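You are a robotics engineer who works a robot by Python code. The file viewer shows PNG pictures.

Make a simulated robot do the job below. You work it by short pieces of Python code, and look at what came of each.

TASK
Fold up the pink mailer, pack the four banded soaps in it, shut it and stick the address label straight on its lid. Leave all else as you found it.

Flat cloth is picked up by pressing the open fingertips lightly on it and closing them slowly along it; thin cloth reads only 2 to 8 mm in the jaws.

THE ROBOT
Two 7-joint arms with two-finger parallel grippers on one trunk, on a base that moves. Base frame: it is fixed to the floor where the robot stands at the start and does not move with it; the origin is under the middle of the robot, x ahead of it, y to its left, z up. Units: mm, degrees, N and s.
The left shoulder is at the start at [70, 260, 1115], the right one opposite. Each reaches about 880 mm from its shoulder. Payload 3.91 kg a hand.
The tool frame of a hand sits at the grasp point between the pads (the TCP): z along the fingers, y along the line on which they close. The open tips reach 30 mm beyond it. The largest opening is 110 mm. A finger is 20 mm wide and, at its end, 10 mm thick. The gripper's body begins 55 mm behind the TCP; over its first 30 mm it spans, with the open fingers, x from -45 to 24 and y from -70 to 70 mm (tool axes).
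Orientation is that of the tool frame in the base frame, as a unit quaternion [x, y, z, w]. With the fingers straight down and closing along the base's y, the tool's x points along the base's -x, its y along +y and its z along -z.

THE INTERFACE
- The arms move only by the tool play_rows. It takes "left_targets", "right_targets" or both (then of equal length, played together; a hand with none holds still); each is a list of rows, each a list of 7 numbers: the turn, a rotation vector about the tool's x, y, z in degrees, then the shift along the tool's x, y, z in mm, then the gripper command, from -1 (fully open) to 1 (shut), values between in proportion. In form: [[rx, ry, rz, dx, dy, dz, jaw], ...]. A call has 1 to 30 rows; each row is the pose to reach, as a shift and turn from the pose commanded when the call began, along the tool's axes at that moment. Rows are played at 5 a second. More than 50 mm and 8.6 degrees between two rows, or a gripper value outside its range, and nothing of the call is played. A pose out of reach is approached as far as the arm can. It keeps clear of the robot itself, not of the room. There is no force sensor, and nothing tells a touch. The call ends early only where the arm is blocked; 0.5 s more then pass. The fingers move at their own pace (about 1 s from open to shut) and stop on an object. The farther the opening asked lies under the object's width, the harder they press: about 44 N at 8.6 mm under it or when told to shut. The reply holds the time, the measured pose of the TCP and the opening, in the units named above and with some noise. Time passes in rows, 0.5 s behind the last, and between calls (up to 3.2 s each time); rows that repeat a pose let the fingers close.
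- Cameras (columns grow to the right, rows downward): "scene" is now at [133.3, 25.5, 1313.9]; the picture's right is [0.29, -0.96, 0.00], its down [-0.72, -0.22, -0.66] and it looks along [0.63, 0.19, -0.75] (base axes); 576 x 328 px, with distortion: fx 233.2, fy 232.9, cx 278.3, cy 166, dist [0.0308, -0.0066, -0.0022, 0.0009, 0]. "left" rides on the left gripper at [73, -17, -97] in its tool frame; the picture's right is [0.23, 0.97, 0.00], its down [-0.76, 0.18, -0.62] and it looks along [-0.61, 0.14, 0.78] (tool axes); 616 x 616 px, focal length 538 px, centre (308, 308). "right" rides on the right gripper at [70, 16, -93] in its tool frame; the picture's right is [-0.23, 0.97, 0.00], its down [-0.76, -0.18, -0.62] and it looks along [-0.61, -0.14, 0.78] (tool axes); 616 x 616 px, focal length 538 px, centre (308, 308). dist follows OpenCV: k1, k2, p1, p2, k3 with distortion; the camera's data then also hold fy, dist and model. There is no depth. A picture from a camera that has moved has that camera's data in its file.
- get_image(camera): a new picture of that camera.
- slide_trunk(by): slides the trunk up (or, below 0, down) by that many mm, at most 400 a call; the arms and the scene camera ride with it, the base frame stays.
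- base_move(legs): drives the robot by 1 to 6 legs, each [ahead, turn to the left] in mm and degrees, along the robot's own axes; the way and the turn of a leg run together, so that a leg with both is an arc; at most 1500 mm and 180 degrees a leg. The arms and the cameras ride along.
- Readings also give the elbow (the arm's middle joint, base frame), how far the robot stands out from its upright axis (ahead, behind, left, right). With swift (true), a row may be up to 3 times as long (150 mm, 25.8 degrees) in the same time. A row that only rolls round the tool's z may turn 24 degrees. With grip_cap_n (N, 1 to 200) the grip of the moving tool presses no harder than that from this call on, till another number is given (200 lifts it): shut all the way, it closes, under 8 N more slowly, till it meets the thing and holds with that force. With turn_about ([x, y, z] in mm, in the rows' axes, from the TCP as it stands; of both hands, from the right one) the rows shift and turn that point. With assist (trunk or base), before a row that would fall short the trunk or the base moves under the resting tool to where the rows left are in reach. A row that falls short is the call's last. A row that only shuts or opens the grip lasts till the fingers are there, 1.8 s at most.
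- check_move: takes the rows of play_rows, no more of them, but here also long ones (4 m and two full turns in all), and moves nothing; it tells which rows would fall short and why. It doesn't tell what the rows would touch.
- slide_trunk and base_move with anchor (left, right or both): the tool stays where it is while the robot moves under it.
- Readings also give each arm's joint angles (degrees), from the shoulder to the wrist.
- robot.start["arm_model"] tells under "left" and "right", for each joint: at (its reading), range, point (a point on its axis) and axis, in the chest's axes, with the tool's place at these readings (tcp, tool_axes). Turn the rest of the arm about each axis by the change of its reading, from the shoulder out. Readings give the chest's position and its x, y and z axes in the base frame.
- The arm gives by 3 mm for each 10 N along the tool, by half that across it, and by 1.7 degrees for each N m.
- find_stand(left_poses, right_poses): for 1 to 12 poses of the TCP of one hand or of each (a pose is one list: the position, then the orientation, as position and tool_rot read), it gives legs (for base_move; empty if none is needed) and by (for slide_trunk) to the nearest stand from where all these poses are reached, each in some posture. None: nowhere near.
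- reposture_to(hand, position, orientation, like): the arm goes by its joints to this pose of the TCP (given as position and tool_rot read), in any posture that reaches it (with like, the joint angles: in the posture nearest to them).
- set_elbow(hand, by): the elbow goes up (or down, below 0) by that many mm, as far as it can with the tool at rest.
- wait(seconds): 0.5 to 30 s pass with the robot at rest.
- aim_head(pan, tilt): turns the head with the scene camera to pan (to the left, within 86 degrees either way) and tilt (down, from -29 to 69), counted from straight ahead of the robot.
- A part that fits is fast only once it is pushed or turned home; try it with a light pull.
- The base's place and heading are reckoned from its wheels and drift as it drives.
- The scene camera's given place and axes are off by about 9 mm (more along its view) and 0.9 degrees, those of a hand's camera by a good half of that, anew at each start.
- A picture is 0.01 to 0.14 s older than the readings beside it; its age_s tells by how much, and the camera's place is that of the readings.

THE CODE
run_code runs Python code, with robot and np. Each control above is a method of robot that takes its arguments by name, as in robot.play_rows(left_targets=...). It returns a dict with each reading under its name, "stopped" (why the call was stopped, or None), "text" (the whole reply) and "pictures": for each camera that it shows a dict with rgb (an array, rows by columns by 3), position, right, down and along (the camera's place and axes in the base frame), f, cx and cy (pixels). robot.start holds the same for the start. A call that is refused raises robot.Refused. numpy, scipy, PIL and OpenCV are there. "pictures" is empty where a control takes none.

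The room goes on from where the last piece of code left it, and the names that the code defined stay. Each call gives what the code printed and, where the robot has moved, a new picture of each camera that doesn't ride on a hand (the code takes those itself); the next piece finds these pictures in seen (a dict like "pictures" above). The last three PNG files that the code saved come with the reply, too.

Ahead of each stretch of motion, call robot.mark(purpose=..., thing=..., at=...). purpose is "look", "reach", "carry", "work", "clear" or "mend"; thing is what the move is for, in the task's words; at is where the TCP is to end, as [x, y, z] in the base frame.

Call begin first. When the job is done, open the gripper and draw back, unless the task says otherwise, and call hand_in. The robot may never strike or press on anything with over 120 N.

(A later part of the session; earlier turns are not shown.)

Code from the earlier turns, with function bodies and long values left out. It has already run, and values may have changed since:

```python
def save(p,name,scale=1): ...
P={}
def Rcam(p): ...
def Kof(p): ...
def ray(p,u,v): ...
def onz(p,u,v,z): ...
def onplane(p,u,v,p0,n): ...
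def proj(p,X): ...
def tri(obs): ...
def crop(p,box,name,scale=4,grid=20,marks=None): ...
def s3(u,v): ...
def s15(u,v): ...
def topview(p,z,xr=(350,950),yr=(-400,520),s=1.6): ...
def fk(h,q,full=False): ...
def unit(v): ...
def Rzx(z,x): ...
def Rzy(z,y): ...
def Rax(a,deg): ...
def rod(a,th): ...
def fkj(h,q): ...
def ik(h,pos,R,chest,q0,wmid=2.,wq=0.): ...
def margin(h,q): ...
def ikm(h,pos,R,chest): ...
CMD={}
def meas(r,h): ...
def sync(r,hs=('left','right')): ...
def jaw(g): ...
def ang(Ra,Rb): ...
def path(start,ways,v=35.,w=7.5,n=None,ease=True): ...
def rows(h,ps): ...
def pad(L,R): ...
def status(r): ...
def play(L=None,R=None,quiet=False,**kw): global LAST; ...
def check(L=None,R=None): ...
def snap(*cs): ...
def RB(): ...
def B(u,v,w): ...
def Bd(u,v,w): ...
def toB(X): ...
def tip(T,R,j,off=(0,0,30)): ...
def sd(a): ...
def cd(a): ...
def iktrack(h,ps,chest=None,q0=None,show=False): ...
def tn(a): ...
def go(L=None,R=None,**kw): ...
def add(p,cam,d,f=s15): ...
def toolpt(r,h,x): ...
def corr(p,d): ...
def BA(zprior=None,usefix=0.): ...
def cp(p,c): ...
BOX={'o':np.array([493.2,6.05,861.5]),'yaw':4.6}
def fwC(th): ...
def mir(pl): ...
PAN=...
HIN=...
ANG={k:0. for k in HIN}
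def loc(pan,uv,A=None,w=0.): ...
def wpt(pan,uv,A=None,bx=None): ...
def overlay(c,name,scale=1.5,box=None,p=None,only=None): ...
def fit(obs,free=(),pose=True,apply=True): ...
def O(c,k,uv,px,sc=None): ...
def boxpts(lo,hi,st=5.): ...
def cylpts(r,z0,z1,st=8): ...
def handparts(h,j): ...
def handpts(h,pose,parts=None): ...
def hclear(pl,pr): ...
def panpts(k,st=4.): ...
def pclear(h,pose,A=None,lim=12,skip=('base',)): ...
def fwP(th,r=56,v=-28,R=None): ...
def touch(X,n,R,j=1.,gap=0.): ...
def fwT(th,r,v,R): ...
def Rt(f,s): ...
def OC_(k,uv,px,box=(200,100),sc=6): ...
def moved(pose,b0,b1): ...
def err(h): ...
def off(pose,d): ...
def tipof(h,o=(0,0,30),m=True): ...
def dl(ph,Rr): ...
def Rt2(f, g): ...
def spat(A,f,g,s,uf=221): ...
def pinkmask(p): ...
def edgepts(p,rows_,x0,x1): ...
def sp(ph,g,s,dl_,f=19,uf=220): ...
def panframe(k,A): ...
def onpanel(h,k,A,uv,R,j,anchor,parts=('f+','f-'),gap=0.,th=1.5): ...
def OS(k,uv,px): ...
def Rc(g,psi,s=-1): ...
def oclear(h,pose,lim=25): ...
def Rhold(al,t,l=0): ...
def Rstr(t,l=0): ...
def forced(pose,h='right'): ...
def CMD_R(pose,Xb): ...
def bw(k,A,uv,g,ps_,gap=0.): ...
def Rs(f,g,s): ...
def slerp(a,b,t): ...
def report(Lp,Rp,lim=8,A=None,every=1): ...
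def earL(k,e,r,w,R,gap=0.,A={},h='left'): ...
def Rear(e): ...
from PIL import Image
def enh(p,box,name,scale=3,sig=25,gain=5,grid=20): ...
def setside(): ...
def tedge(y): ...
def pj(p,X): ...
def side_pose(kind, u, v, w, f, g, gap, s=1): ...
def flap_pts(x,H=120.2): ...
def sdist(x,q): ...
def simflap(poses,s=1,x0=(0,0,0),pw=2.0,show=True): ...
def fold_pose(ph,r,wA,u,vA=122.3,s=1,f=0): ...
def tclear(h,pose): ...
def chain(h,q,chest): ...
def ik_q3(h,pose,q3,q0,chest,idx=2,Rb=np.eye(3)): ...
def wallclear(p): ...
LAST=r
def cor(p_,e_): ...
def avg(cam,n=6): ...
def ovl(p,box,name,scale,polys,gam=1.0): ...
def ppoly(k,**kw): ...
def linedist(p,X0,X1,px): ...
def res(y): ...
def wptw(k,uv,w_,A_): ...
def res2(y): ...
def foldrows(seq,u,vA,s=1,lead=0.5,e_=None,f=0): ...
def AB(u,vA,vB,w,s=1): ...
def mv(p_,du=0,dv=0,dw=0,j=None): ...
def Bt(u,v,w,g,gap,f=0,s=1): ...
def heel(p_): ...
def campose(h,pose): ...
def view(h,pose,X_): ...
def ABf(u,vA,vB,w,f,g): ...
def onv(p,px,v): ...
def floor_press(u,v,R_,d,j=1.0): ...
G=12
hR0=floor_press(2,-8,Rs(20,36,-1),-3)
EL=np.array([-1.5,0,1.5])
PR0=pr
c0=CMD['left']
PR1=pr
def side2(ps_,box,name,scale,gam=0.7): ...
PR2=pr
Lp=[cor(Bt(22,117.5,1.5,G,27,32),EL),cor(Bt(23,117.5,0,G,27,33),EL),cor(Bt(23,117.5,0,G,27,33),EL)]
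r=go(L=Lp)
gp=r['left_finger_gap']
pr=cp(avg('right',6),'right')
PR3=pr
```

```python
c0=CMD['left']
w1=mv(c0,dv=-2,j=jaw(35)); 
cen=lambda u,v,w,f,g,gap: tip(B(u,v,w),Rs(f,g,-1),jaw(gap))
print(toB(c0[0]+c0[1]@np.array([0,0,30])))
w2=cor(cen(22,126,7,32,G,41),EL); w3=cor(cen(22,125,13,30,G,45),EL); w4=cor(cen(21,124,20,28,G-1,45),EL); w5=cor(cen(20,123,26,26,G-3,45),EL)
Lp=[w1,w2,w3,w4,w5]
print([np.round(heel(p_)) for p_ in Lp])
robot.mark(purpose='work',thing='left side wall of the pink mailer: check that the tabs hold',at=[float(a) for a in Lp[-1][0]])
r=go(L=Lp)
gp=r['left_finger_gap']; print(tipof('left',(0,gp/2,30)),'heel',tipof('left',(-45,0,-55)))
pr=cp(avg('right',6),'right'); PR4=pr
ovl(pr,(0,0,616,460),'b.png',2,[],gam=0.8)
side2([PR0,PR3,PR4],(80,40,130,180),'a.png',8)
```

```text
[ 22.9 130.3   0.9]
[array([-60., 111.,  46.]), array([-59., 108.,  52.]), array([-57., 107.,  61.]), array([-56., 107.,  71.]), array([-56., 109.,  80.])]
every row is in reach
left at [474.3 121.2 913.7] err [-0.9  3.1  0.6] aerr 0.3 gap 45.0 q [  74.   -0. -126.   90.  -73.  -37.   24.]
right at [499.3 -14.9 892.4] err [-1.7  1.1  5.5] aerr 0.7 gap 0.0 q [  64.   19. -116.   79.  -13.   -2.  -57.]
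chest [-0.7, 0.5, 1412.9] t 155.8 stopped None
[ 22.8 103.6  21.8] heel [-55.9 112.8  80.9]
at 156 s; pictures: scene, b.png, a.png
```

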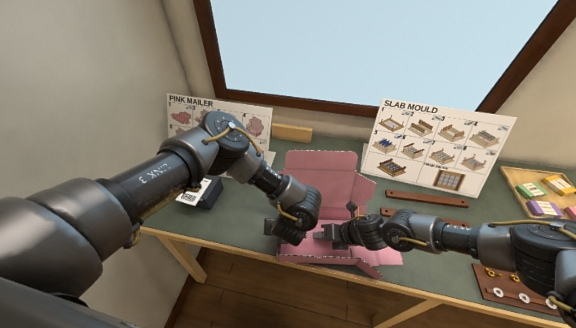

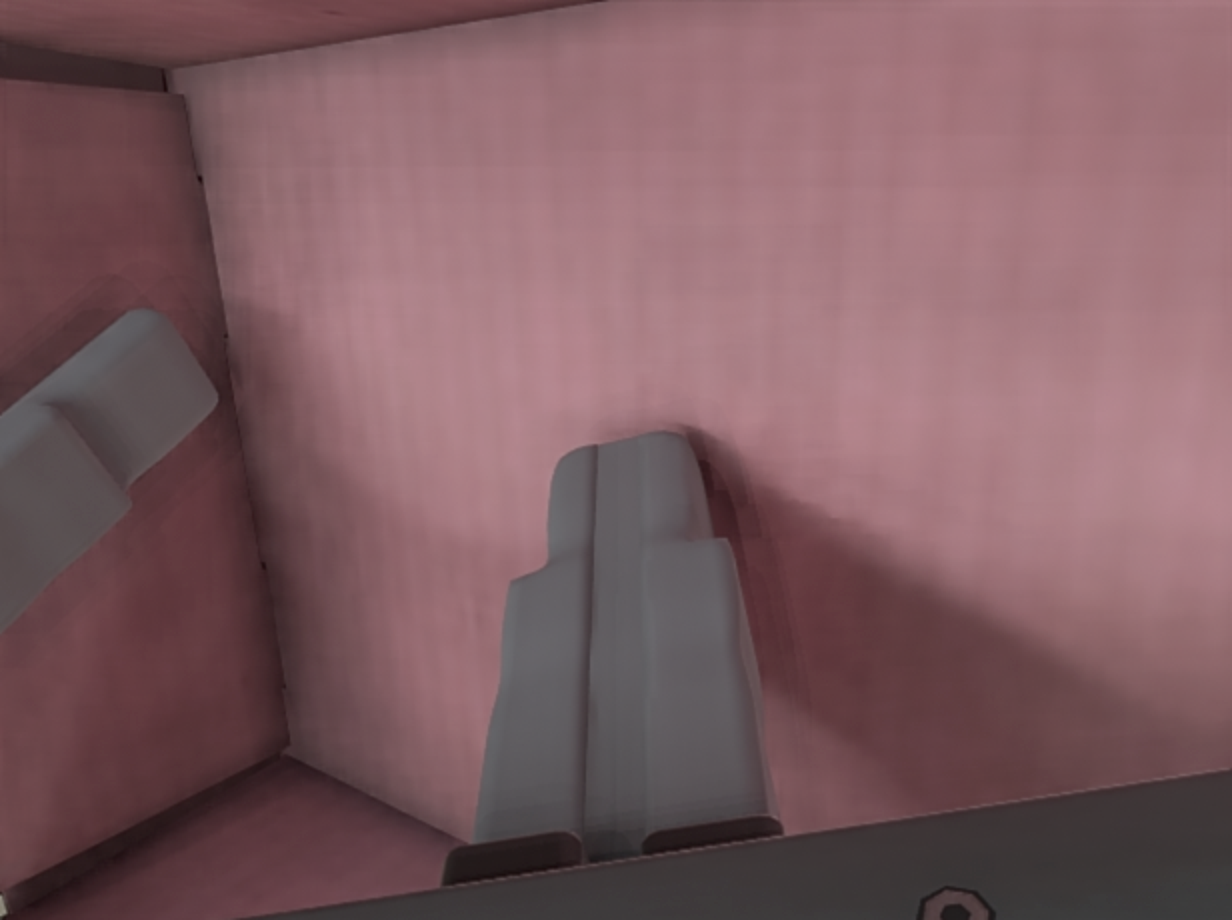

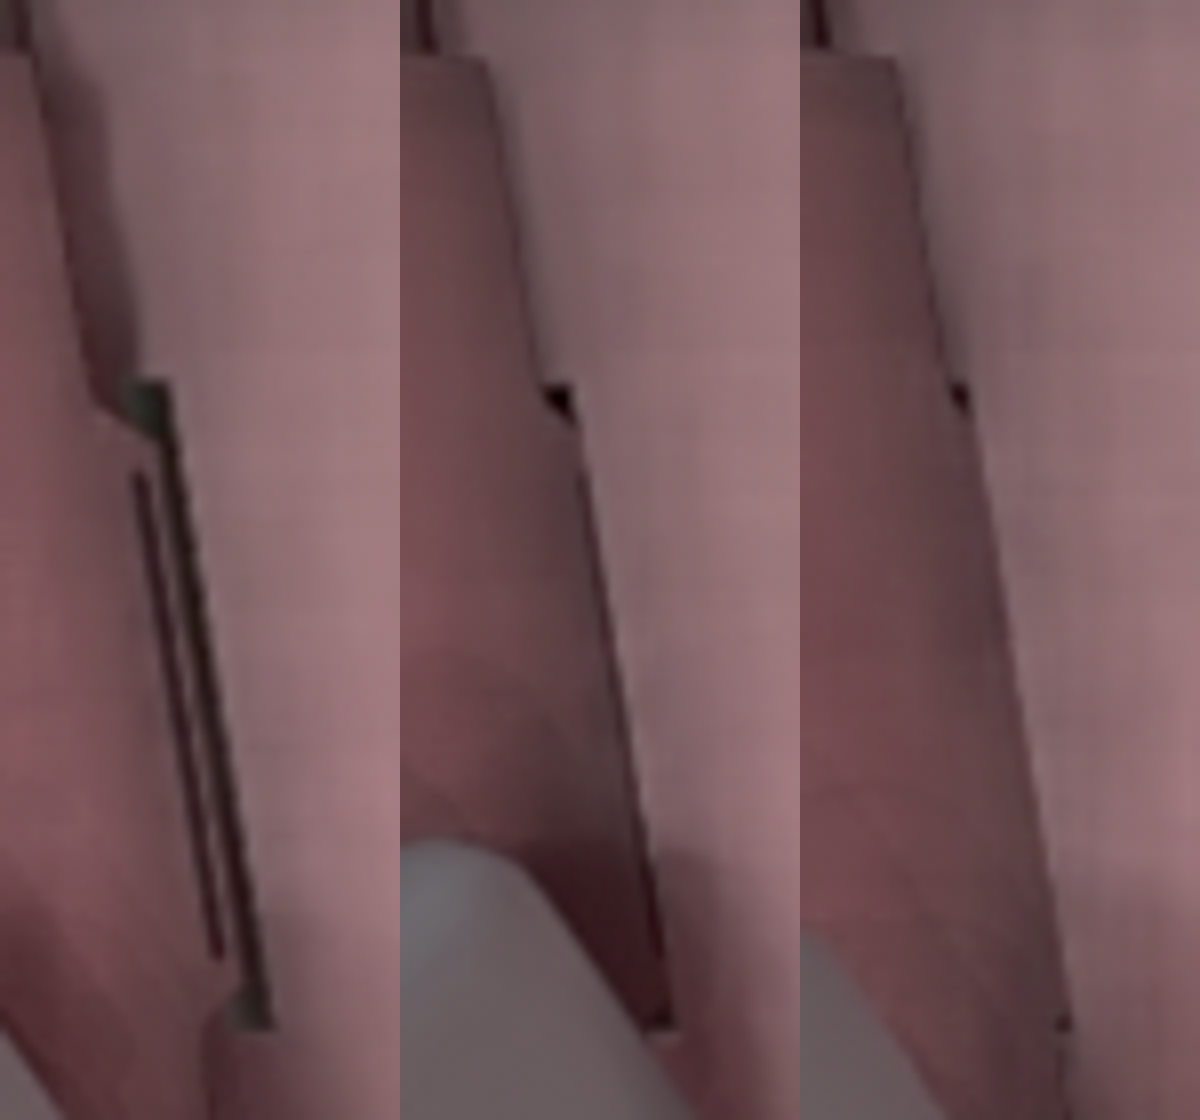

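```python
ANG.update(oL=90,tL=90,iL=90,eFL=90,eBL=90,front=85,back=85)
mL=meas(LAST,'left'); gp=LAST['left_finger_gap']
mk=[pj(pr,mL[0]+mL[1]@np.array(o_)) for o_ in [(10,gp/2+10,30),(-10,gp/2+10,30),(10,gp/2,30),(-10,gp/2,30),(10,gp/2+15,8),(-10,gp/2+15,8)]]
crop(P['right'],(0,120,160,330),'a.png',5,20,marks=mk)
avg('scene',6); overlay('scene','scene.png',6,box=(240,130,440,300))
avg('left',2); overlay('left','left.png',1.5)
```

```text
at 156 s; pictures: a.png, scene.png, left.png
```

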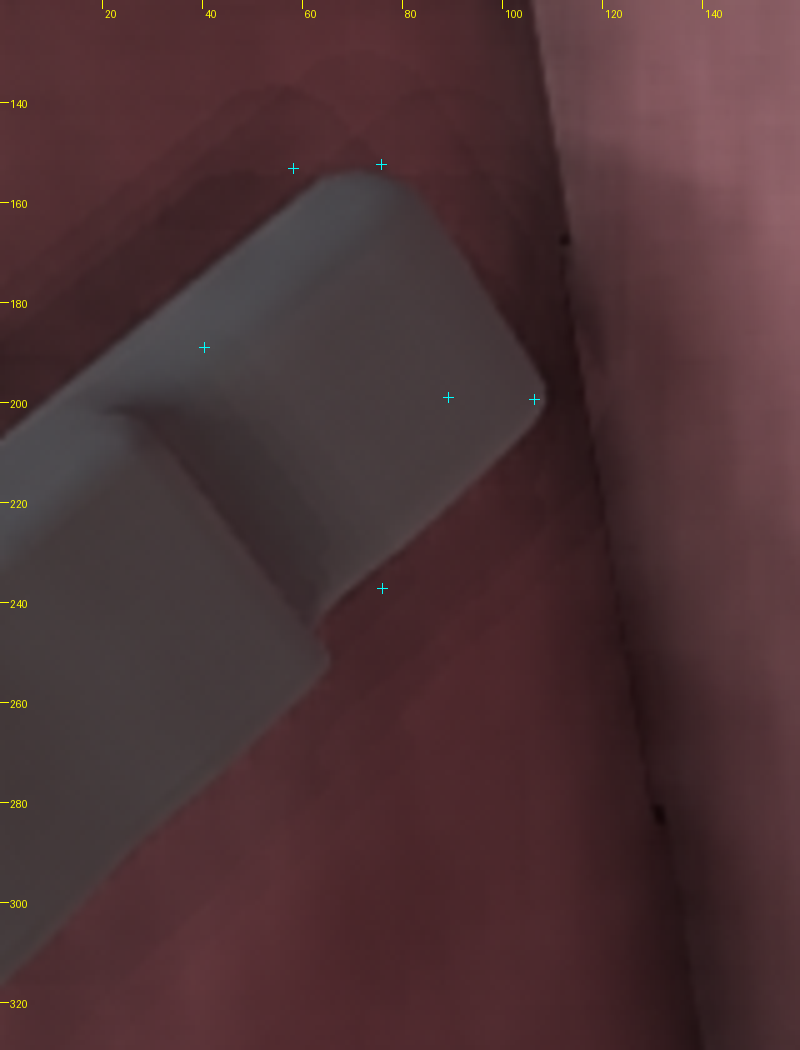

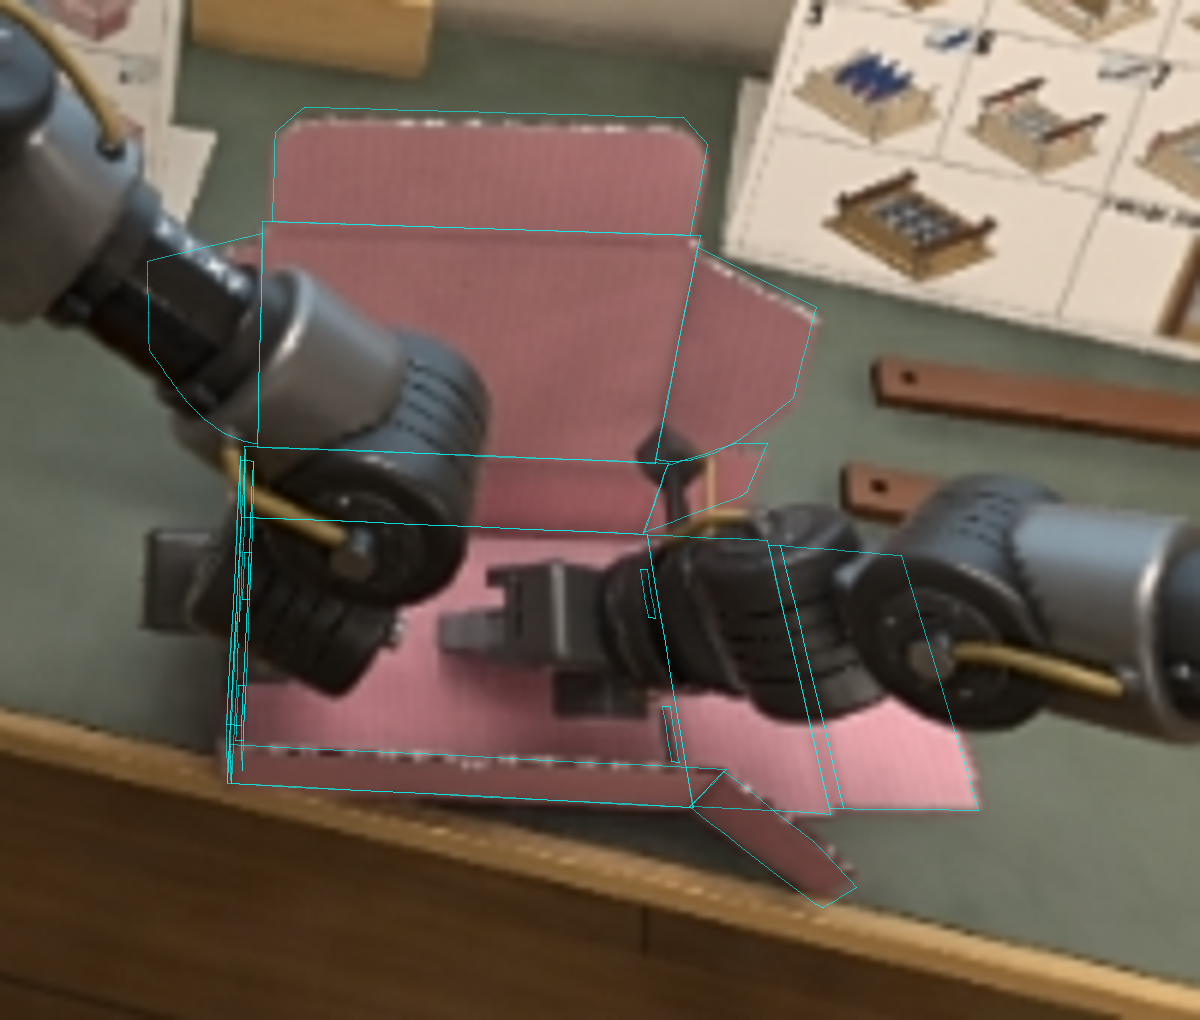

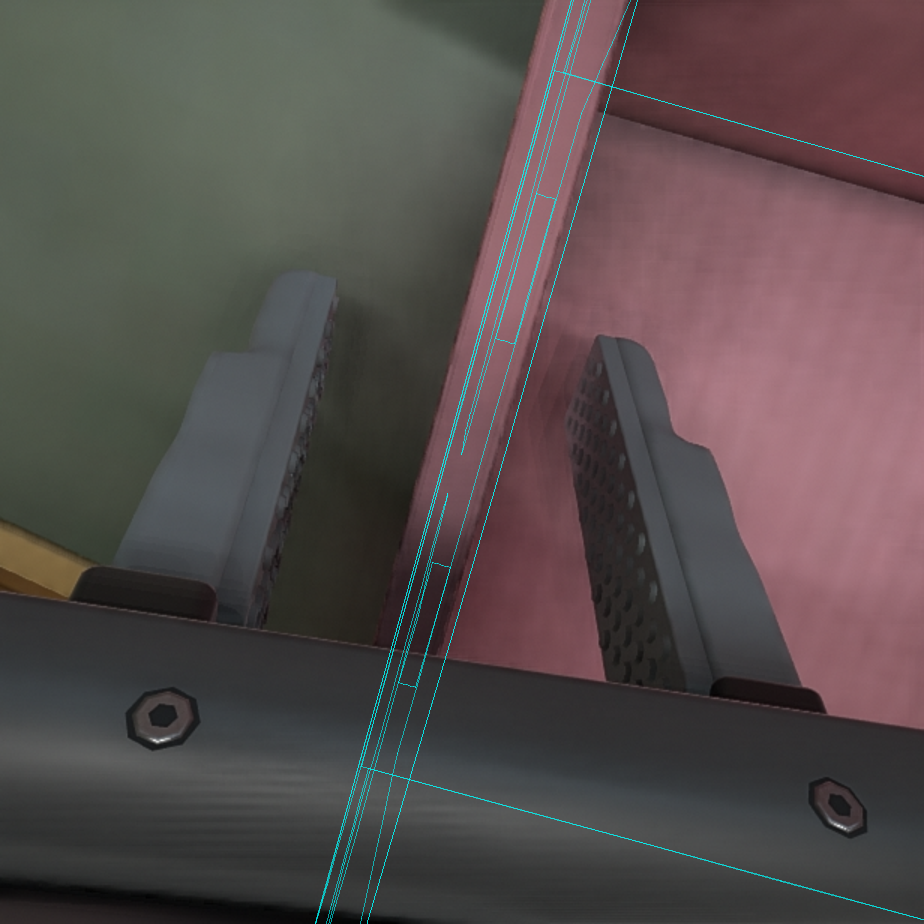

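```python
for k in ('front','eFL','eFR'): PAN[k]=[(u+2,v) for u,v in PAN[k]]
for k in ('back','eBL','eBR','lid','tuck','dL','dR'): PAN[k]=[(u-2,v) for u,v in PAN[k]]
PAN['base']=[(-76.6,120.2),(76.6,120.2),(76.6,-120.2),(-76.6,-120.2)]
for k in('oL','oR'): PAN[k]=[(np.sign(u)*76,v) for u,v in PAN[k]]
for k in('tL','tR','iL','iR'): PAN[k]=[(u-np.sign(u)*2,v) for u,v in PAN[k]]
HIN['front']=('base',(-76.6,0),(0,1)); HIN['back']=('base',(76.6,0),(0,-1)); HIN['lid']=('back',(145.5,0),(0,-1)); HIN['tuck']=('lid',(292,0),(0,-1))
for k in('eFL','eBL','eFR','eBR'):
    s_=1 if k[-1]=='L' else -1
    PAN[k]=[(u,v-s_*1.5) for u,v in PAN[k]]; HIN[k]=(HIN[k][0],(0,s_*116.5),HIN[k][2])
for k in('front','back'): PAN[k]=[(u,np.sign(v)*116.8) for u,v in PAN[k]]
BOX['o']=B(-3,0,0); ANG.update(back=87,front=85)
def mirror(p_):
    M_=np.diag([1.,-1,1]); Rb=RB()
    return (BOX['o']+Rb@M_@toB(p_[0]),Rb@M_@Rb.T@p_[1]@M_,p_[2])
def earR(k,e_,r_,w_,f,g,gap=0.0):
    # fingertip of the right hand on the outer face of a right ear
    A_=dict(ANG); A_[k]=e_
    sg=1 if k=='eBR' else -1
    X_=np.ravel(wpt(k,(sg*(76.6+w_),-(116.5+r_)),A_)); n_=wptw(k,(sg*(76.6+w_),-(116.5+r_)),-1,A_)-X_
    Rm=Rs(f,g,-1); cs=[np.array([x,y,30.]) for x in(-9,9) for y in(-9,9)]
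    d=np.array([(Rm@c_)@n_ for c_ in cs]); 
    return (X_-Rm@np.array([0,0,30.])+n_*(1+gap-(d.min()-(Rm@np.array([0,0,30.]))@n_)),Rm,1.0)
OLD=dict(o=BOX['o'].copy(),yaw=BOX['yaw']); NEW=dict(o=np.array([505.,15,862]),yaw=4.6)
EL=np.array([-1,0.5,1.0])
pinch=lambda dw=0,g=0,j=1.0: tip(B(17,117,25+dw),Rs(24,g,-1),j)
pin_old=pinch(); pre_old=pinch(j=jaw(30))
print(heel(pin_old),pclear('left',pin_old,lim=25,skip=('base','oL','tL','iL','eFL','eBL')))
BOX.update(NEW); pin_new=pinch()
seqB=[(-15,0,50),(10,4,48),(40,10,42),(70,18,34),(100,24,28),(130,29,24),(152,31,22),(170,32,22)]
for e_,f_,g_ in seqB:
    p_=earR('eBR',e_,50,34,f_,g_); A_=dict(ANG); A_['eBR']=e_
    print(e_,np.round(toB(p_[0]+30*p_[1][:,2])),pclear('right',p_,A_,lim=10),oclear('right',p_,20),round(hclear(pin_new,p_)[0]))
print('front')
seqF=[(-30,0,8),(-5,0,8),(25,0,9),(55,0,11),(85,0,14),(115,0,17),(145,0,19),(170,0,20)]
for e_,f_,g_ in seqF:
    p_=earR('eFR',e_,50,34,f_,g_); A_=dict(ANG); A_['eFR']=e_; A_['eBR']=88
    print(e_,np.round(toB(p_[0]+30*p_[1][:,2])),pclear('right',p_,A_,lim=10),oclear('right',p_,20),round(hclear(pin_new,p_)[0]))
BOX.update(OLD)
```

```text
[-58.7 117.   84.3] {}
-15 [ 102. -162.   33.] {'f+/eBR': 0.6, 'f-/eBR': 0.2} {'body/bar1': 15.8} 232
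10 [  81. -168.   34.] {'f+/eBR': 2.2, 'f-/eBR': 0.5} {} 230
40 [  56. -163.   35.] {'f+/eBR': 5.9, 'f-/eBR': 1.2} {} 215
70 [  35. -144.   36.] {'f+/eBR': 8.4, 'f-/eBR': 0.3} {} 181
100 [  27. -118.   37.] {'f+/eBR': 8.4, 'f-/eBR': 1.3} {} 143
130 [ 33. -93.  36.] {'f+/eBR': 5.7, 'f-/eBR': 1.2} {} 110
152 [ 46. -77.  36.] {'f+/eBR': 2.5, 'f-/eBR': 1.5} {} 91
170 [ 61. -69.  35.] {'f+/back': 7.1, 'f+/eBR': 0.7, 'f-/back': 9.4, 'f-/eBR': 1.3, 'cam/dR': 3.3} {} 83
front
-30 [-116. -153.   31.] {'f+/eFR': 0.3, 'f-/eFR': 1.2} {} 145
-5 [ -94. -165.   33.] {'f+/eFR': 0.4, 'f-/eFR': 0.4} {} 156
25 [ -70. -167.   35.] {'f+/eFR': 3.7, 'f-/eFR': 0.6} {} 159
55 [ -46. -156.   37.] {'f+/eFR': 7.8, 'f-/eFR': 0.7} {} 151
85 [ -31. -131.   38.] {'f+/eFR': 9.8, 'f-/eFR': 1.0, 'cam/dR': 4.5} {} 131
115 [ -29. -107.   38.] {'f+/eFR': 8.6, 'f-/eFR': 1.3, 'cam/dR': 2.9} {} 112
145 [-40. -83.  37.] {'f+/eFR': 5.6, 'f-/eFR': 1.0} {} 92
170 [-60. -69.  36.] {'f+/front': 9.3, 'f+/eFR': 1.9, 'f-/front': 9.7, 'f-/eFR': 1.2} {} 80
at 156 s; pictures: none, as the robot has not moved
```

```python
pin_old=cor(tip(B(17,117,25),Rs(24,0,-1),1.0),EL)
La=[cor(tip(B(20,121,25),Rs(25,5,-1),jaw(36)),EL),cor(tip(B(18,117.5,25),Rs(24,1,-1),jaw(22)),EL),pin_old,pin_old]
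robot.mark(purpose='reach',thing='left wall of the pink mailer',at=[float(a) for a in pin_old[0]])
r=go(L=La)
# carry: same pose in the new box frame
rel=(toB(pin_old[0]),RB().T@pin_old[1])
c0=CMD['right']; up=mv(c0,dw=22,dv=-8)
BOX.update(NEW)
pin_new=(B(*rel[0]),RB()@rel[1],1.0)
start=earR('eBR',-25,52,35,0,50,gap=8)
Rw=[up,tip(B(15,-110,34),Rs(14,42,-1),1.0),tip(B(70,-200,42),Rs(5,47,-1),1.0),tip(B(122,-207,44),Rs(0,49,-1),1.0),tip(B(131,-180,38),Rs(0,50,-1),1.0),start]
Rq=path(c0,Rw,v=32,w=6)
Lq=[pin_old]*2+path(pin_old,[pin_new],n=6); Lq+= [pin_new]*(len(Rq)-len(Lq)-3)+[mv(pin_new,dw=-2),mv(pin_new,dw=-4),mv(pin_new,dw=-6)]
print(len(Rq),len(Lq),toB(start[0]+30*start[1][:,2]))
for p_ in Rq: print(np.round(toB(p_[0]+30*p_[1][:,2])),pclear('right',p_,lim=12),oclear('right',p_,15))
check(L=Lq,R=Rq)
```

```text
every row is in reach
left at [471.  116.5 913.8] err [1.1 1.4 0.4] aerr 0.5 gap 8.6 q [  75.    6. -126.   96.  -62.  -42.   18.]
right at [499.2 -15.3 892.3] err [-1.8  0.7  5.4] aerr 0.5 gap 0.0 q [  64.   19. -117.   79.  -13.   -2.  -57.]
chest [-0.7, 0.7, 1413.0] t 157.0 stopped None
13 13 [ 117.8 -155.5   32.9]
[ -1. -14.  13.] {'cam/dR': 4.0} {}
[  1. -27.  26.] {'cam/dR': 1.5} {}
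[  5. -54.  30.] {'cam/dR': 0.4} {}
[ 10. -88.  32.] {'cam/dR': 1.4} {}
[  17. -117.   35.] {} {}
[  27. -147.   37.] {} {}
[  42. -176.   39.] {} {}
[  61. -196.   41.] {} {}
[  87. -203.   43.] {} {}
[ 118. -207.   44.] {} {}
[ 130. -188.   40.] {'f+/eBR': 10.7, 'f-/eBR': 9.3} {}
[ 125. -163.   34.] {'f+/eBR': 4.5, 'f-/eBR': 4.5} {}
[ 118. -155.   33.] {'f+/eBR': 1.2, 'f-/eBR': 1.2, 'body/dR': 8.7} {}
right hand would fall short: row 11, 12 (row 11: the arm is stretched; short by 19.0 mm and 1.0 degrees; another posture of the arm reaches the last pose; with assist the robot looks for a place from which the rows are in reach)
at 157 s; pictures: scene
```

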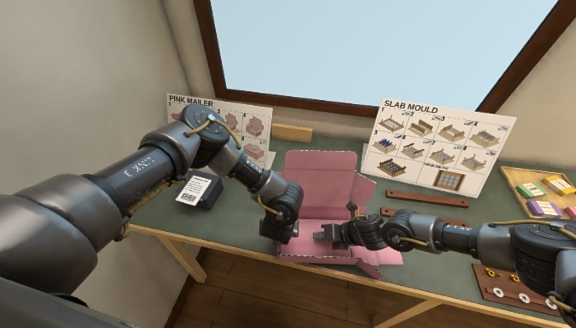

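```python
robot.mark(purpose='reach',thing='back-right ear of the pink mailer',at=[float(a) for a in start[0]])
r=robot.slide_trunk(by=-100,anchor='both'); LAST=r
print(r['stopped'],r['chest position'],r['left_position'],r['right_position'],r['left_finger_gap'],r['stands out'])
print('left err vs old cmd',np.array(r['left_position'])-CMD['left'][0],'right',np.array(r['right_position'])-CMD['right'][0])
```

```text
None [-1.0, -0.4, 1312.1] [470.7, 116.2, 913.8] [499.0, -15.5, 892.2] 8.7 [583.0, 284.0, 352.0, 461.0]
left err vs old cmd [0.8 1.1 0.4] right [-2.   0.5  5.3]
at 159 s; pictures: scene
```

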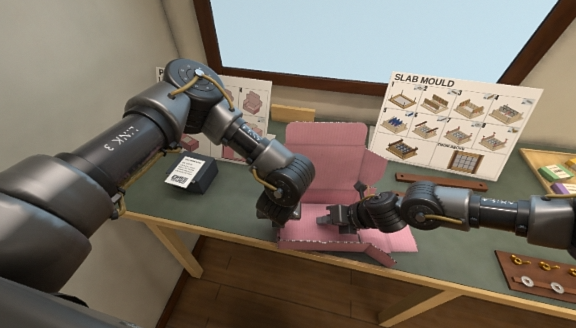

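```python
c0=CMD['right']; up=mv(c0,dw=20,dv=-6,du=-6)
Rw=[up,tip(B(-18,-60,32),Rs(20,39,-1),1.0),tip(B(-5,-130,36),Rs(14,43,-1),1.0),tip(B(65,-203,42),Rs(6,48,-1),1.0),tip(B(122,-208,44),Rs(2,50,-1),1.0),tip(B(133,-182,38),Rs(0,51,-1),1.0),earR('eBR',-25,53,35,0,51,gap=9)]
Rq=path(c0,Rw,v=32,w=6)
Lq=[pin_old]*2+path(pin_old,[pin_new],n=6); Lq+= [pin_new]*(len(Rq)-len(Lq)-3)+[mv(pin_new,dw=-2),mv(pin_new,dw=-4),mv(pin_new,dw=-6)]
print([ (pclear('right',p_,lim=8),oclear('right',p_,12)) for p_ in Rq])
robot.mark(purpose='reach',thing='back-right ear of the pink mailer (left hand sets the box straight on the table)',at=[float(a) for a in Rq[-1][0]])
r=go(L=Lq,R=Rq)
avg('scene',4); overlay('scene','scene.png',5,box=(240,100,460,300))
avg('right',2); overlay('right','right.png',1.5)
avg('left',2); overlay('left','left.png',1.5)
```

```text
[({'cam/dR': 6.4}, {}), ({}, {}), ({'body/front': 3.9, 'body/eFR': 5.4}, {}), ({}, {}), ({}, {}), ({}, {}), ({}, {}), ({}, {}), ({}, {}), ({}, {}), ({}, {}), ({}, {}), ({'f+/eBR': 5.9, 'f-/eBR': 5.9}, {}), ({'f+/eBR': 1.2, 'f-/eBR': 1.2}, {})]
every row is in reach
left at [500.8 131.8 914.4] err [-0.5  0.5  7. ] aerr 0.3 gap 8.6 q [  87.   14. -120.  109.  -64.  -36.    8.]
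right at [ 634.8 -154.2  913.7] err [-3.3 -0.  -0. ] aerr 0.4 gap 0.0 q [  75.   23. -112.   50.  -26.   50.  -46.]
chest [-2.2, -0.2, 1312.4] t 162.9 stopped None
at 163 s; pictures: scene, scene.png, right.png, left.png
```

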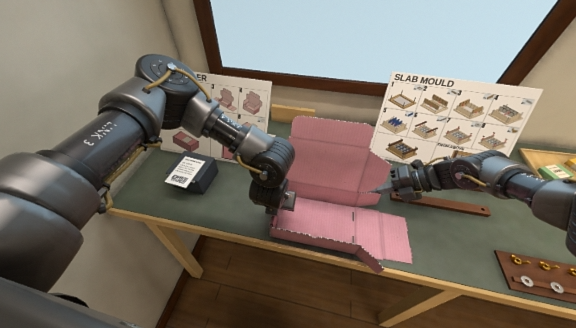

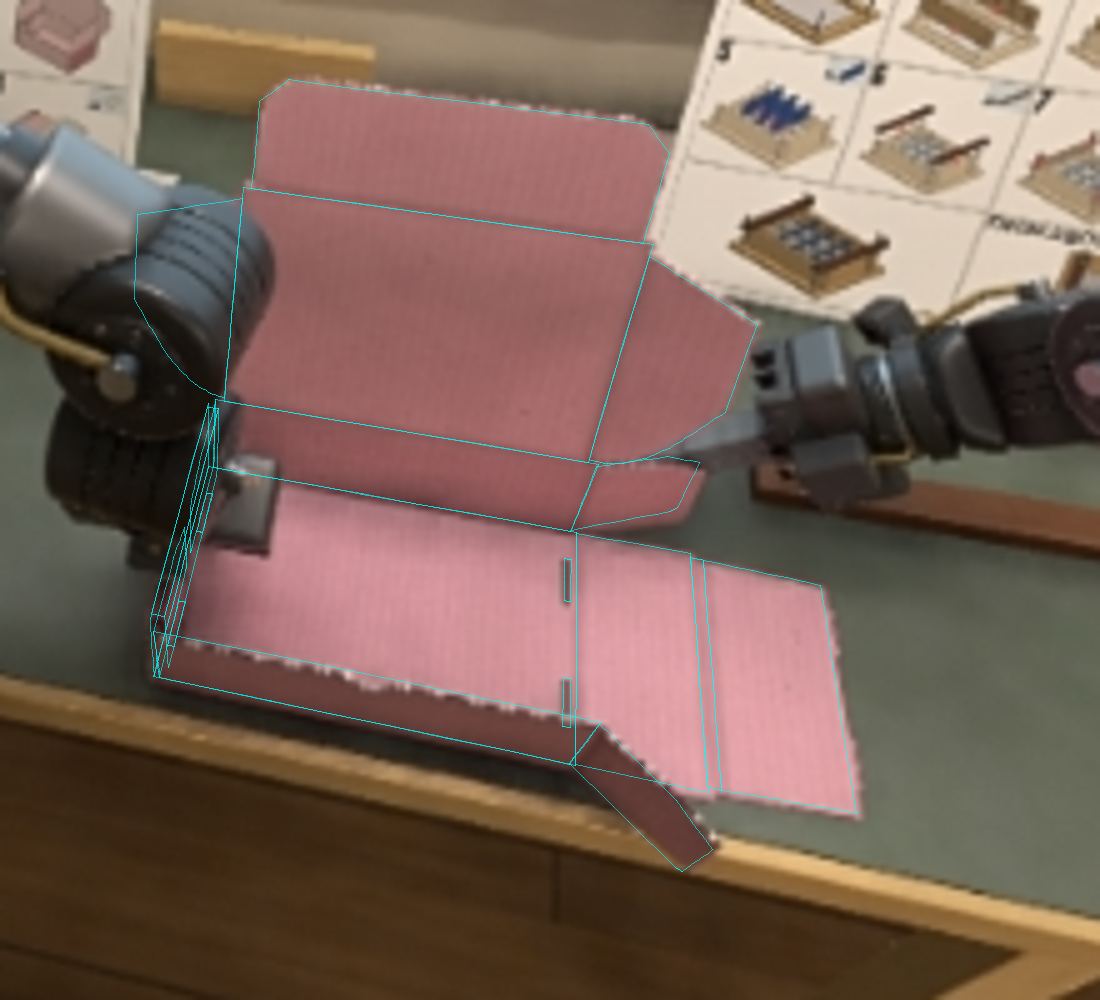

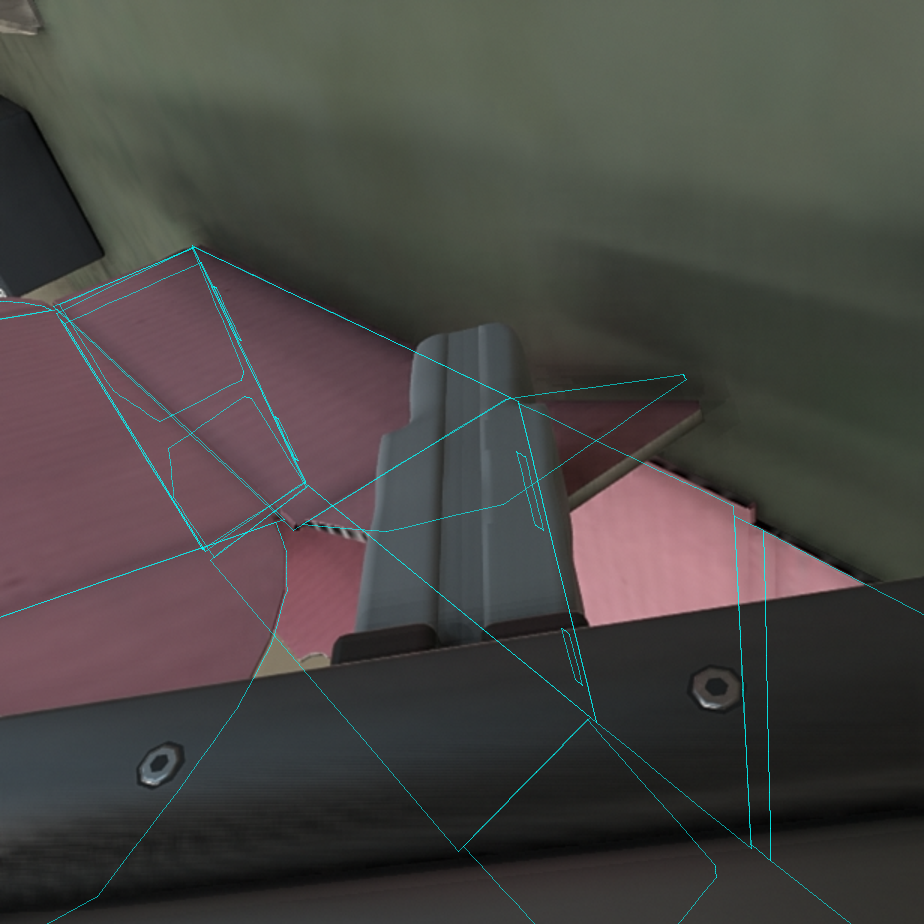

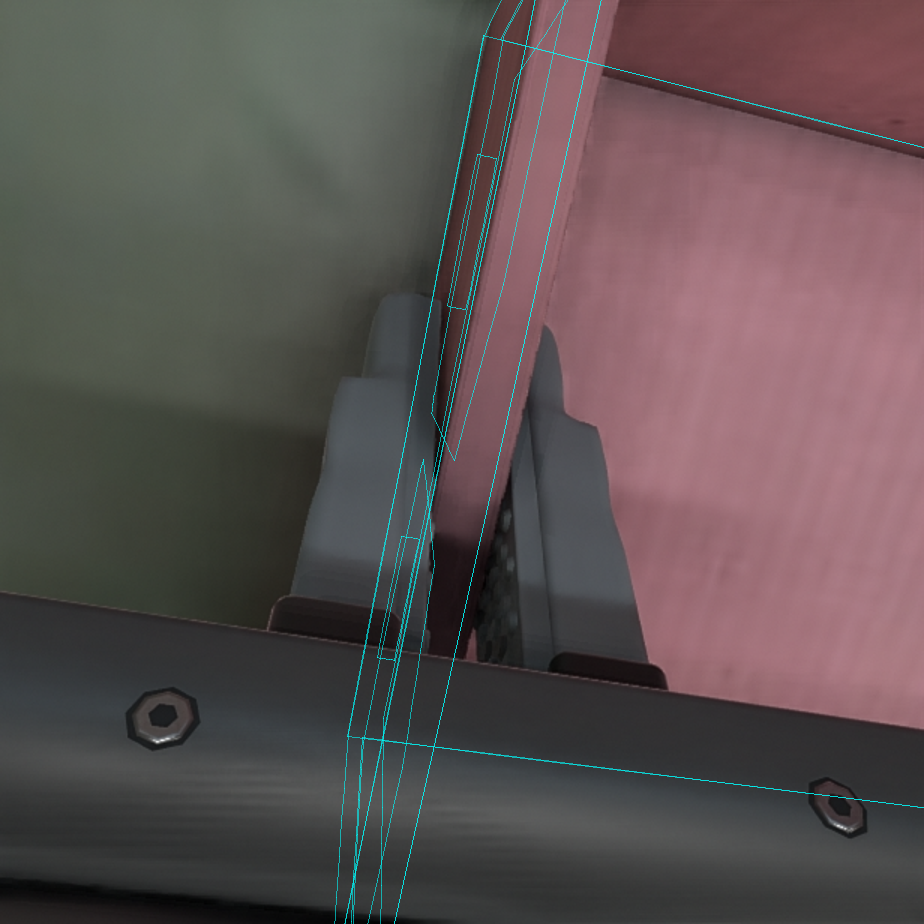

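```python
ER=np.array([-2.2,0,0.3])
seqB=[(-10,1,50),(10,4,48),(25,7,45),(40,11,42),(55,15,38),(70,19,34),(85,22,31),(100,25,28),(115,28,26),(130,30,24),(145,32,23),(158,33,22),(171,34,22)]
fw=[cor(earR('eBR',e_,50,35,f_,g_),ER) for e_,f_,g_ in seqB]
seqBr=[(160,33,22),(145,32,22),(130,29,22),(115,26,22),(100,23,22),(85,20,22),(72,17,22)]
bk=[cor(earR('eBR',e_,50,35,f_,g_),ER) for e_,f_,g_ in seqBr]
Rq=fw+[fw[-1]]+bk
robot.mark(purpose='work',thing='back-right ear of the pink mailer',at=[float(a) for a in fw[-1][0]])
r=go(R=Rq)
ANG['eBR']=88
avg('scene',4); overlay('scene','scene.png',5,box=(240,100,460,300))
avg('right',2); overlay('right','right.png',1.5)
```

```text
every row is in reach
left at [500.9 131.7 914.3] err [-0.4  0.4  6.9] aerr 0.3 gap 8.6 q [  87.   14. -120.  108.  -64.  -36.    8.]
right at [ 546.3 -137.9  924.4] err [ 0.3 -1.  -1.1] aerr 0.2 gap 0.0 q [  83.   32. -113.  100.  -37.  -12.  -37.]
chest [-1.9, 0.3, 1314.6] t 167.6 stopped None
at 168 s; pictures: scene, scene.png, right.png
```

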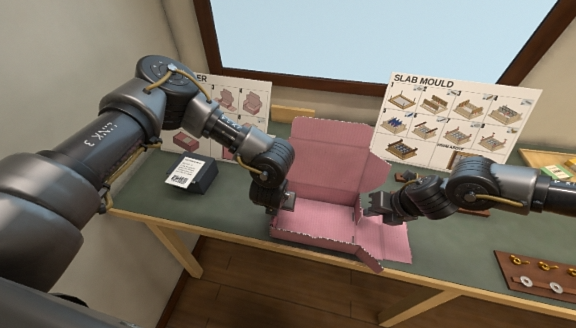

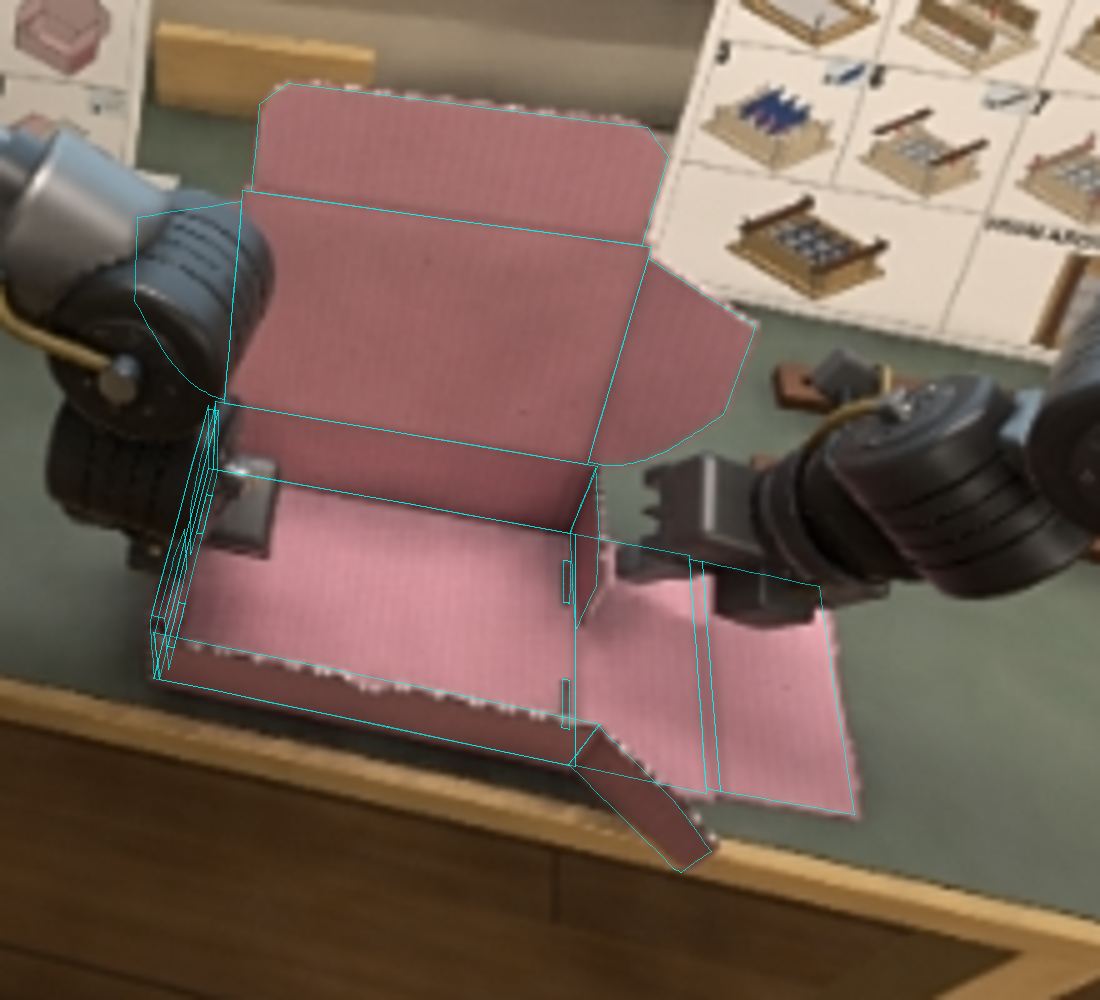

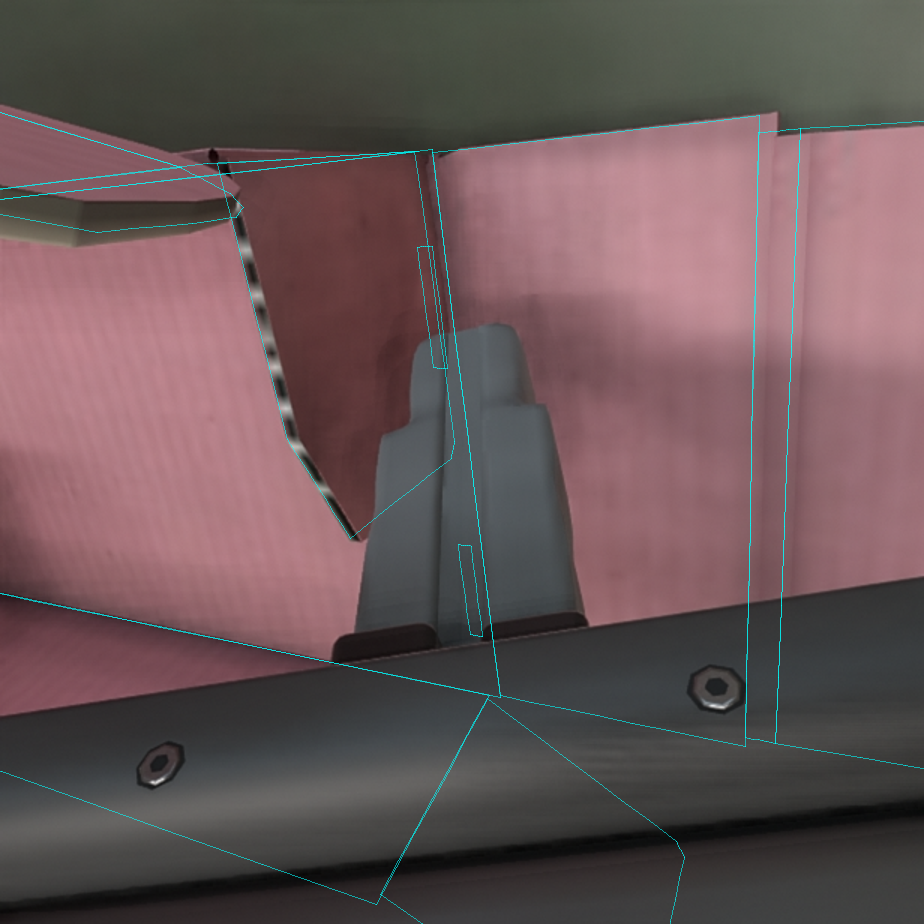

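```python
ER=np.array([-0.5,-0.5,-0.5])
st=earR('eFR',-38,50,35,0,8,gap=7)
Rw=[tip(B(-30,-178,44),Rs(9,17,-1),1.0),tip(B(-102,-205,44),Rs(2,12,-1),1.0),tip(B(-140,-183,38),Rs(0,9,-1),1.0),tip(B(-140,-152,33),Rs(0,8,-1),1.0)]
Ra=path(CMD['right'],Rw,v=30,w=6)
seqF=[(-35,0,8),(-18,0,8),(0,0,8),(17,1,9),(34,2,10),(51,4,11),(68,6,12),(85,8,14),(100,8,15),(115,8,17),(130,6,18),(145,4,19),(159,2,20),(172,1,20)]
fw=[cor(earR('eFR',e_,50,35,f_,g_),ER) for e_,f_,g_ in seqF]
seqFr=[(160,2,20),(145,4,20),(130,6,21),(115,8,22),(100,8,24),(85,8,26),(72,7,28)]
bk=[cor(earR('eFR',e_,50,35,f_,g_),ER) for e_,f_,g_ in seqFr]
print([(np.round(toB(p_[0]+30*p_[1][:,2])).tolist(),pclear('right',p_,lim=10)) for p_ in Ra])
for (e_,_,_),p_ in zip(seqF+seqFr,fw+bk):
    A_=dict(ANG); A_['eFR']=e_; print(e_,{k:v for k,v in pclear('right',p_,A_,lim=10).items() if 'eFR' not in k},end='; ')
print(len(Ra),len(fw),len(bk)); check(R=Ra+fw)
```

```text
[([29.0, -148.0, 38.0], {}), ([8.0, -160.0, 41.0], {}), ([-17.0, -172.0, 44.0], {}), ([-42.0, -184.0, 44.0], {}), ([-69.0, -197.0, 44.0], {}), ([-95.0, -205.0, 44.0], {}), ([-122.0, -199.0, 42.0], {}), ([-140.0, -183.0, 38.0], {'f+/eFR': 8.9, 'f-/eFR': 3.3}), ([-141.0, -161.0, 34.0], {'f+/eFR': 4.1, 'f-/eFR': 9.4}), ([-140.0, -152.0, 33.0], {'f+/eFR': 7.2})]
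-35 {}; -18 {}; 0 {}; 17 {}; 34 {}; 51 {}; 68 {}; 85 {}; 100 {}; 115 {}; 130 {}; 145 {}; 159 {}; 172 {'f+/front': 8.2, 'f-/front': 8.5}; 160 {}; 145 {}; 130 {}; 115 {}; 100 {}; 85 {}; 72 {}; 10 14 7
every row is in reach
at 168 s; pictures: scene
```

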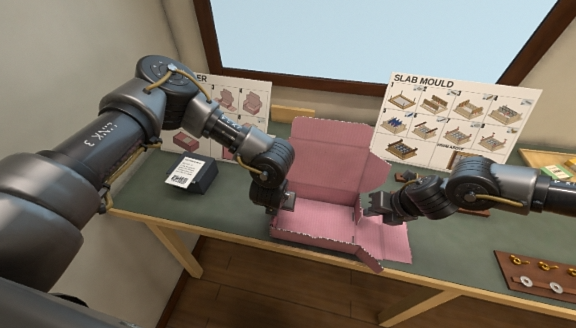

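```python
Rw=[tip(B(-30,-180,44),Rs(9,17,-1),1.0),tip(B(-105,-211,44),Rs(2,12,-1),1.0),tip(B(-147,-186,38),Rs(0,9,-1),1.0),tip(B(-142,-151,33),Rs(0,8,-1),1.0)]
Ra=path(CMD['right'],Rw,n=9)
print([(np.round(toB(p_[0]+30*p_[1][:,2])).tolist(),pclear('right',p_,lim=10)) for p_ in Ra[-4:]])
Rq=Ra+fw+bk
print(len(Rq))
robot.mark(purpose='work',thing='front-right ear of the pink mailer',at=[float(a) for a in fw[-1][0]])
r=go(R=Rq)
ANG['eFR']=88
avg('scene',4); overlay('scene','scene.png',5,box=(240,100,460,300))
avg('right',4); overlay('right','right.png',1.5)
```

```text
[([-122.0, -207.0, 43.0], {}), ([-147.0, -187.0, 38.0], {}), ([-144.0, -162.0, 34.0], {'f+/eFR': 7.6}), ([-142.0, -151.0, 33.0], {'f+/eFR': 9.0})]
30
every row is in reach
left at [500.9 131.6 914.3] err [-0.4  0.3  6.9] aerr 0.3 gap 8.6 q [  87.   14. -120.  108.  -64.  -36.    8.]
right at [ 476.9 -143.8  926.5] err [-2.3  0.1 -1. ] aerr 0.1 gap 0.0 q [  83.   37. -114.  108.  -36.   -6.  -33.]
chest [-1.6, -0.0, 1315.1] t 174.1 stopped None
at 174 s; pictures: scene, scene.png, right.png
```

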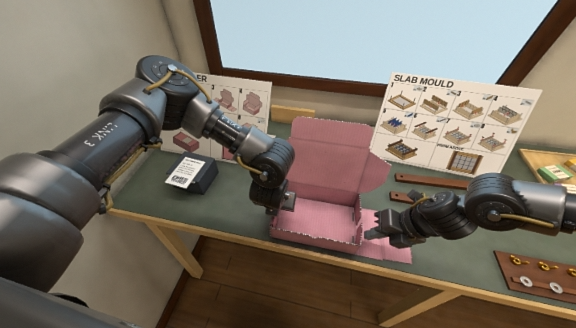

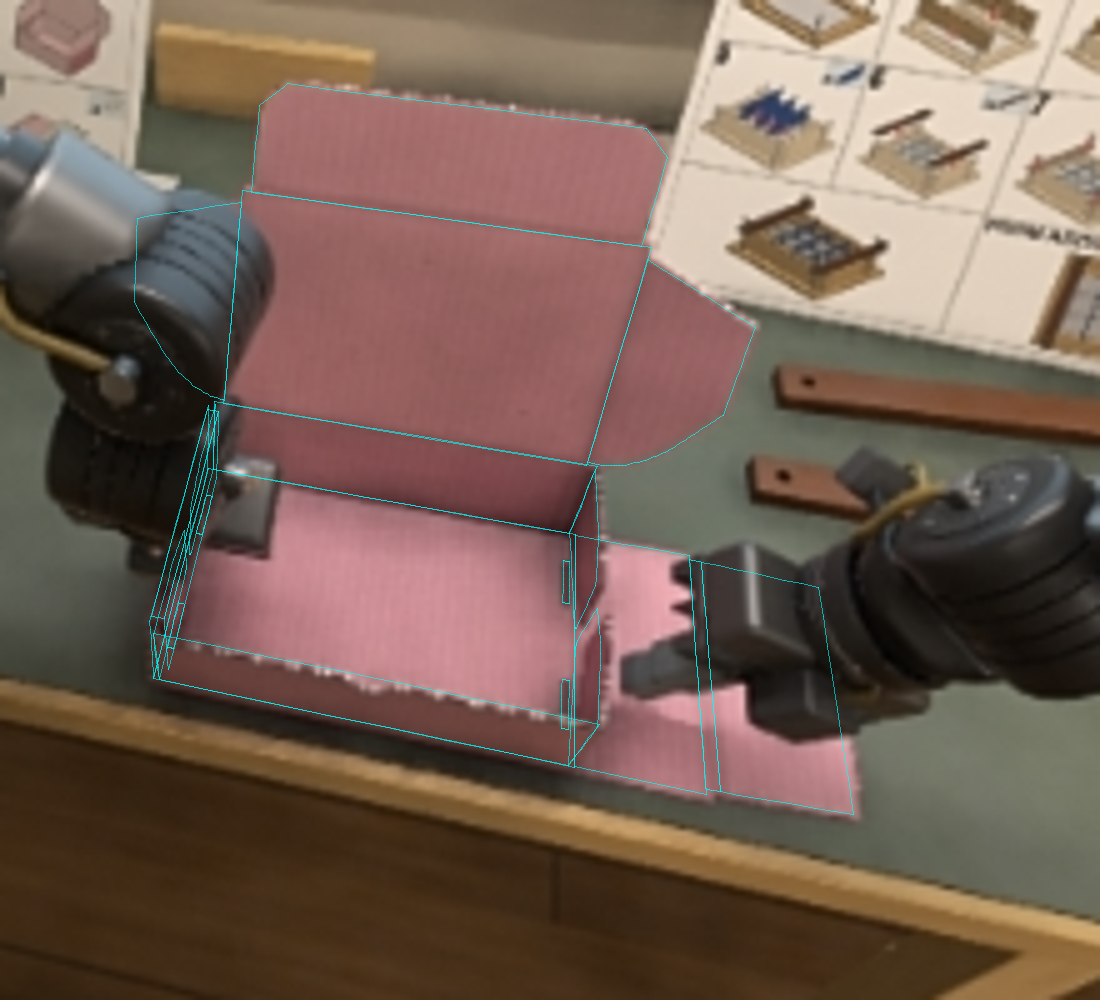

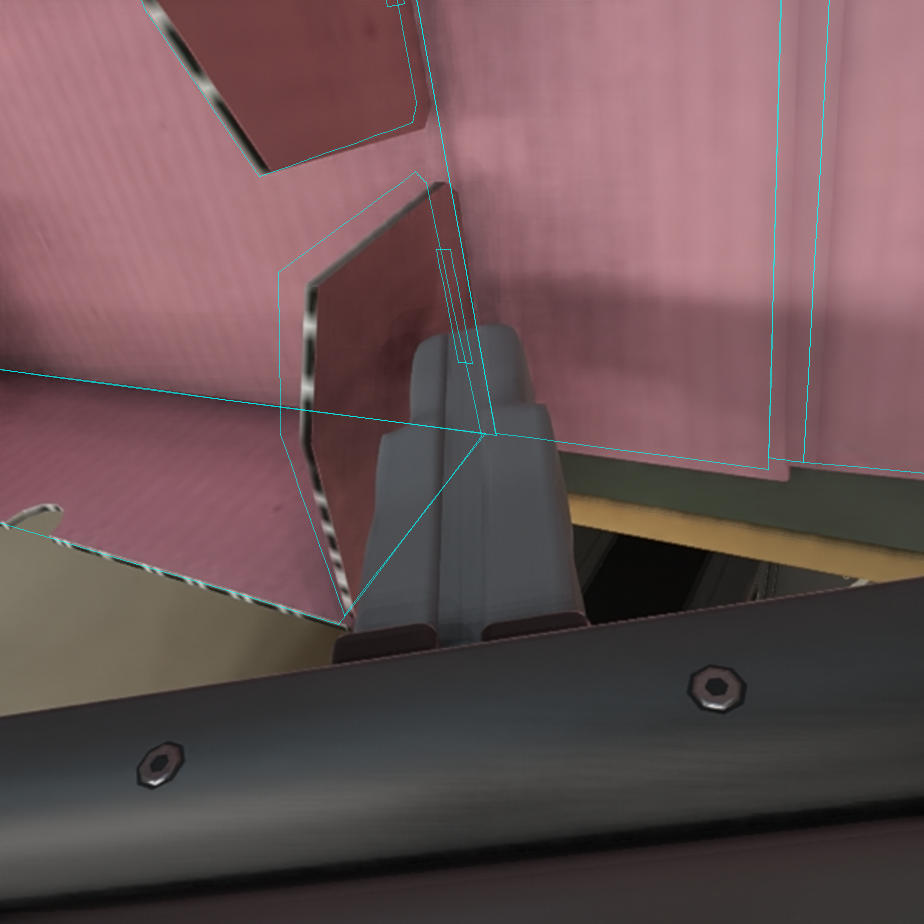

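```python
pr=cp(avg('right',8),'right')
enh(P['right'],(250,0,616,340),'a.png',3,gain=8,sig=15)
for nm,px,z in [('notch',(526,320),862),('notch2',(526,313),862),('front edge',(380,303),862),('ear hinge top',(234,419),862+68.5)]: print(nm,toB(onz(pr,px[0],px[1],z)))
```

```text
notch [ -78.3 -194.2    0. ]
notch2 [ -75.5 -194.1    0. ]
front edge [ -79.7 -141.4    0. ]
ear hinge top [ -83.9 -119.5   68.5]
at 174 s; pictures: a.png
```

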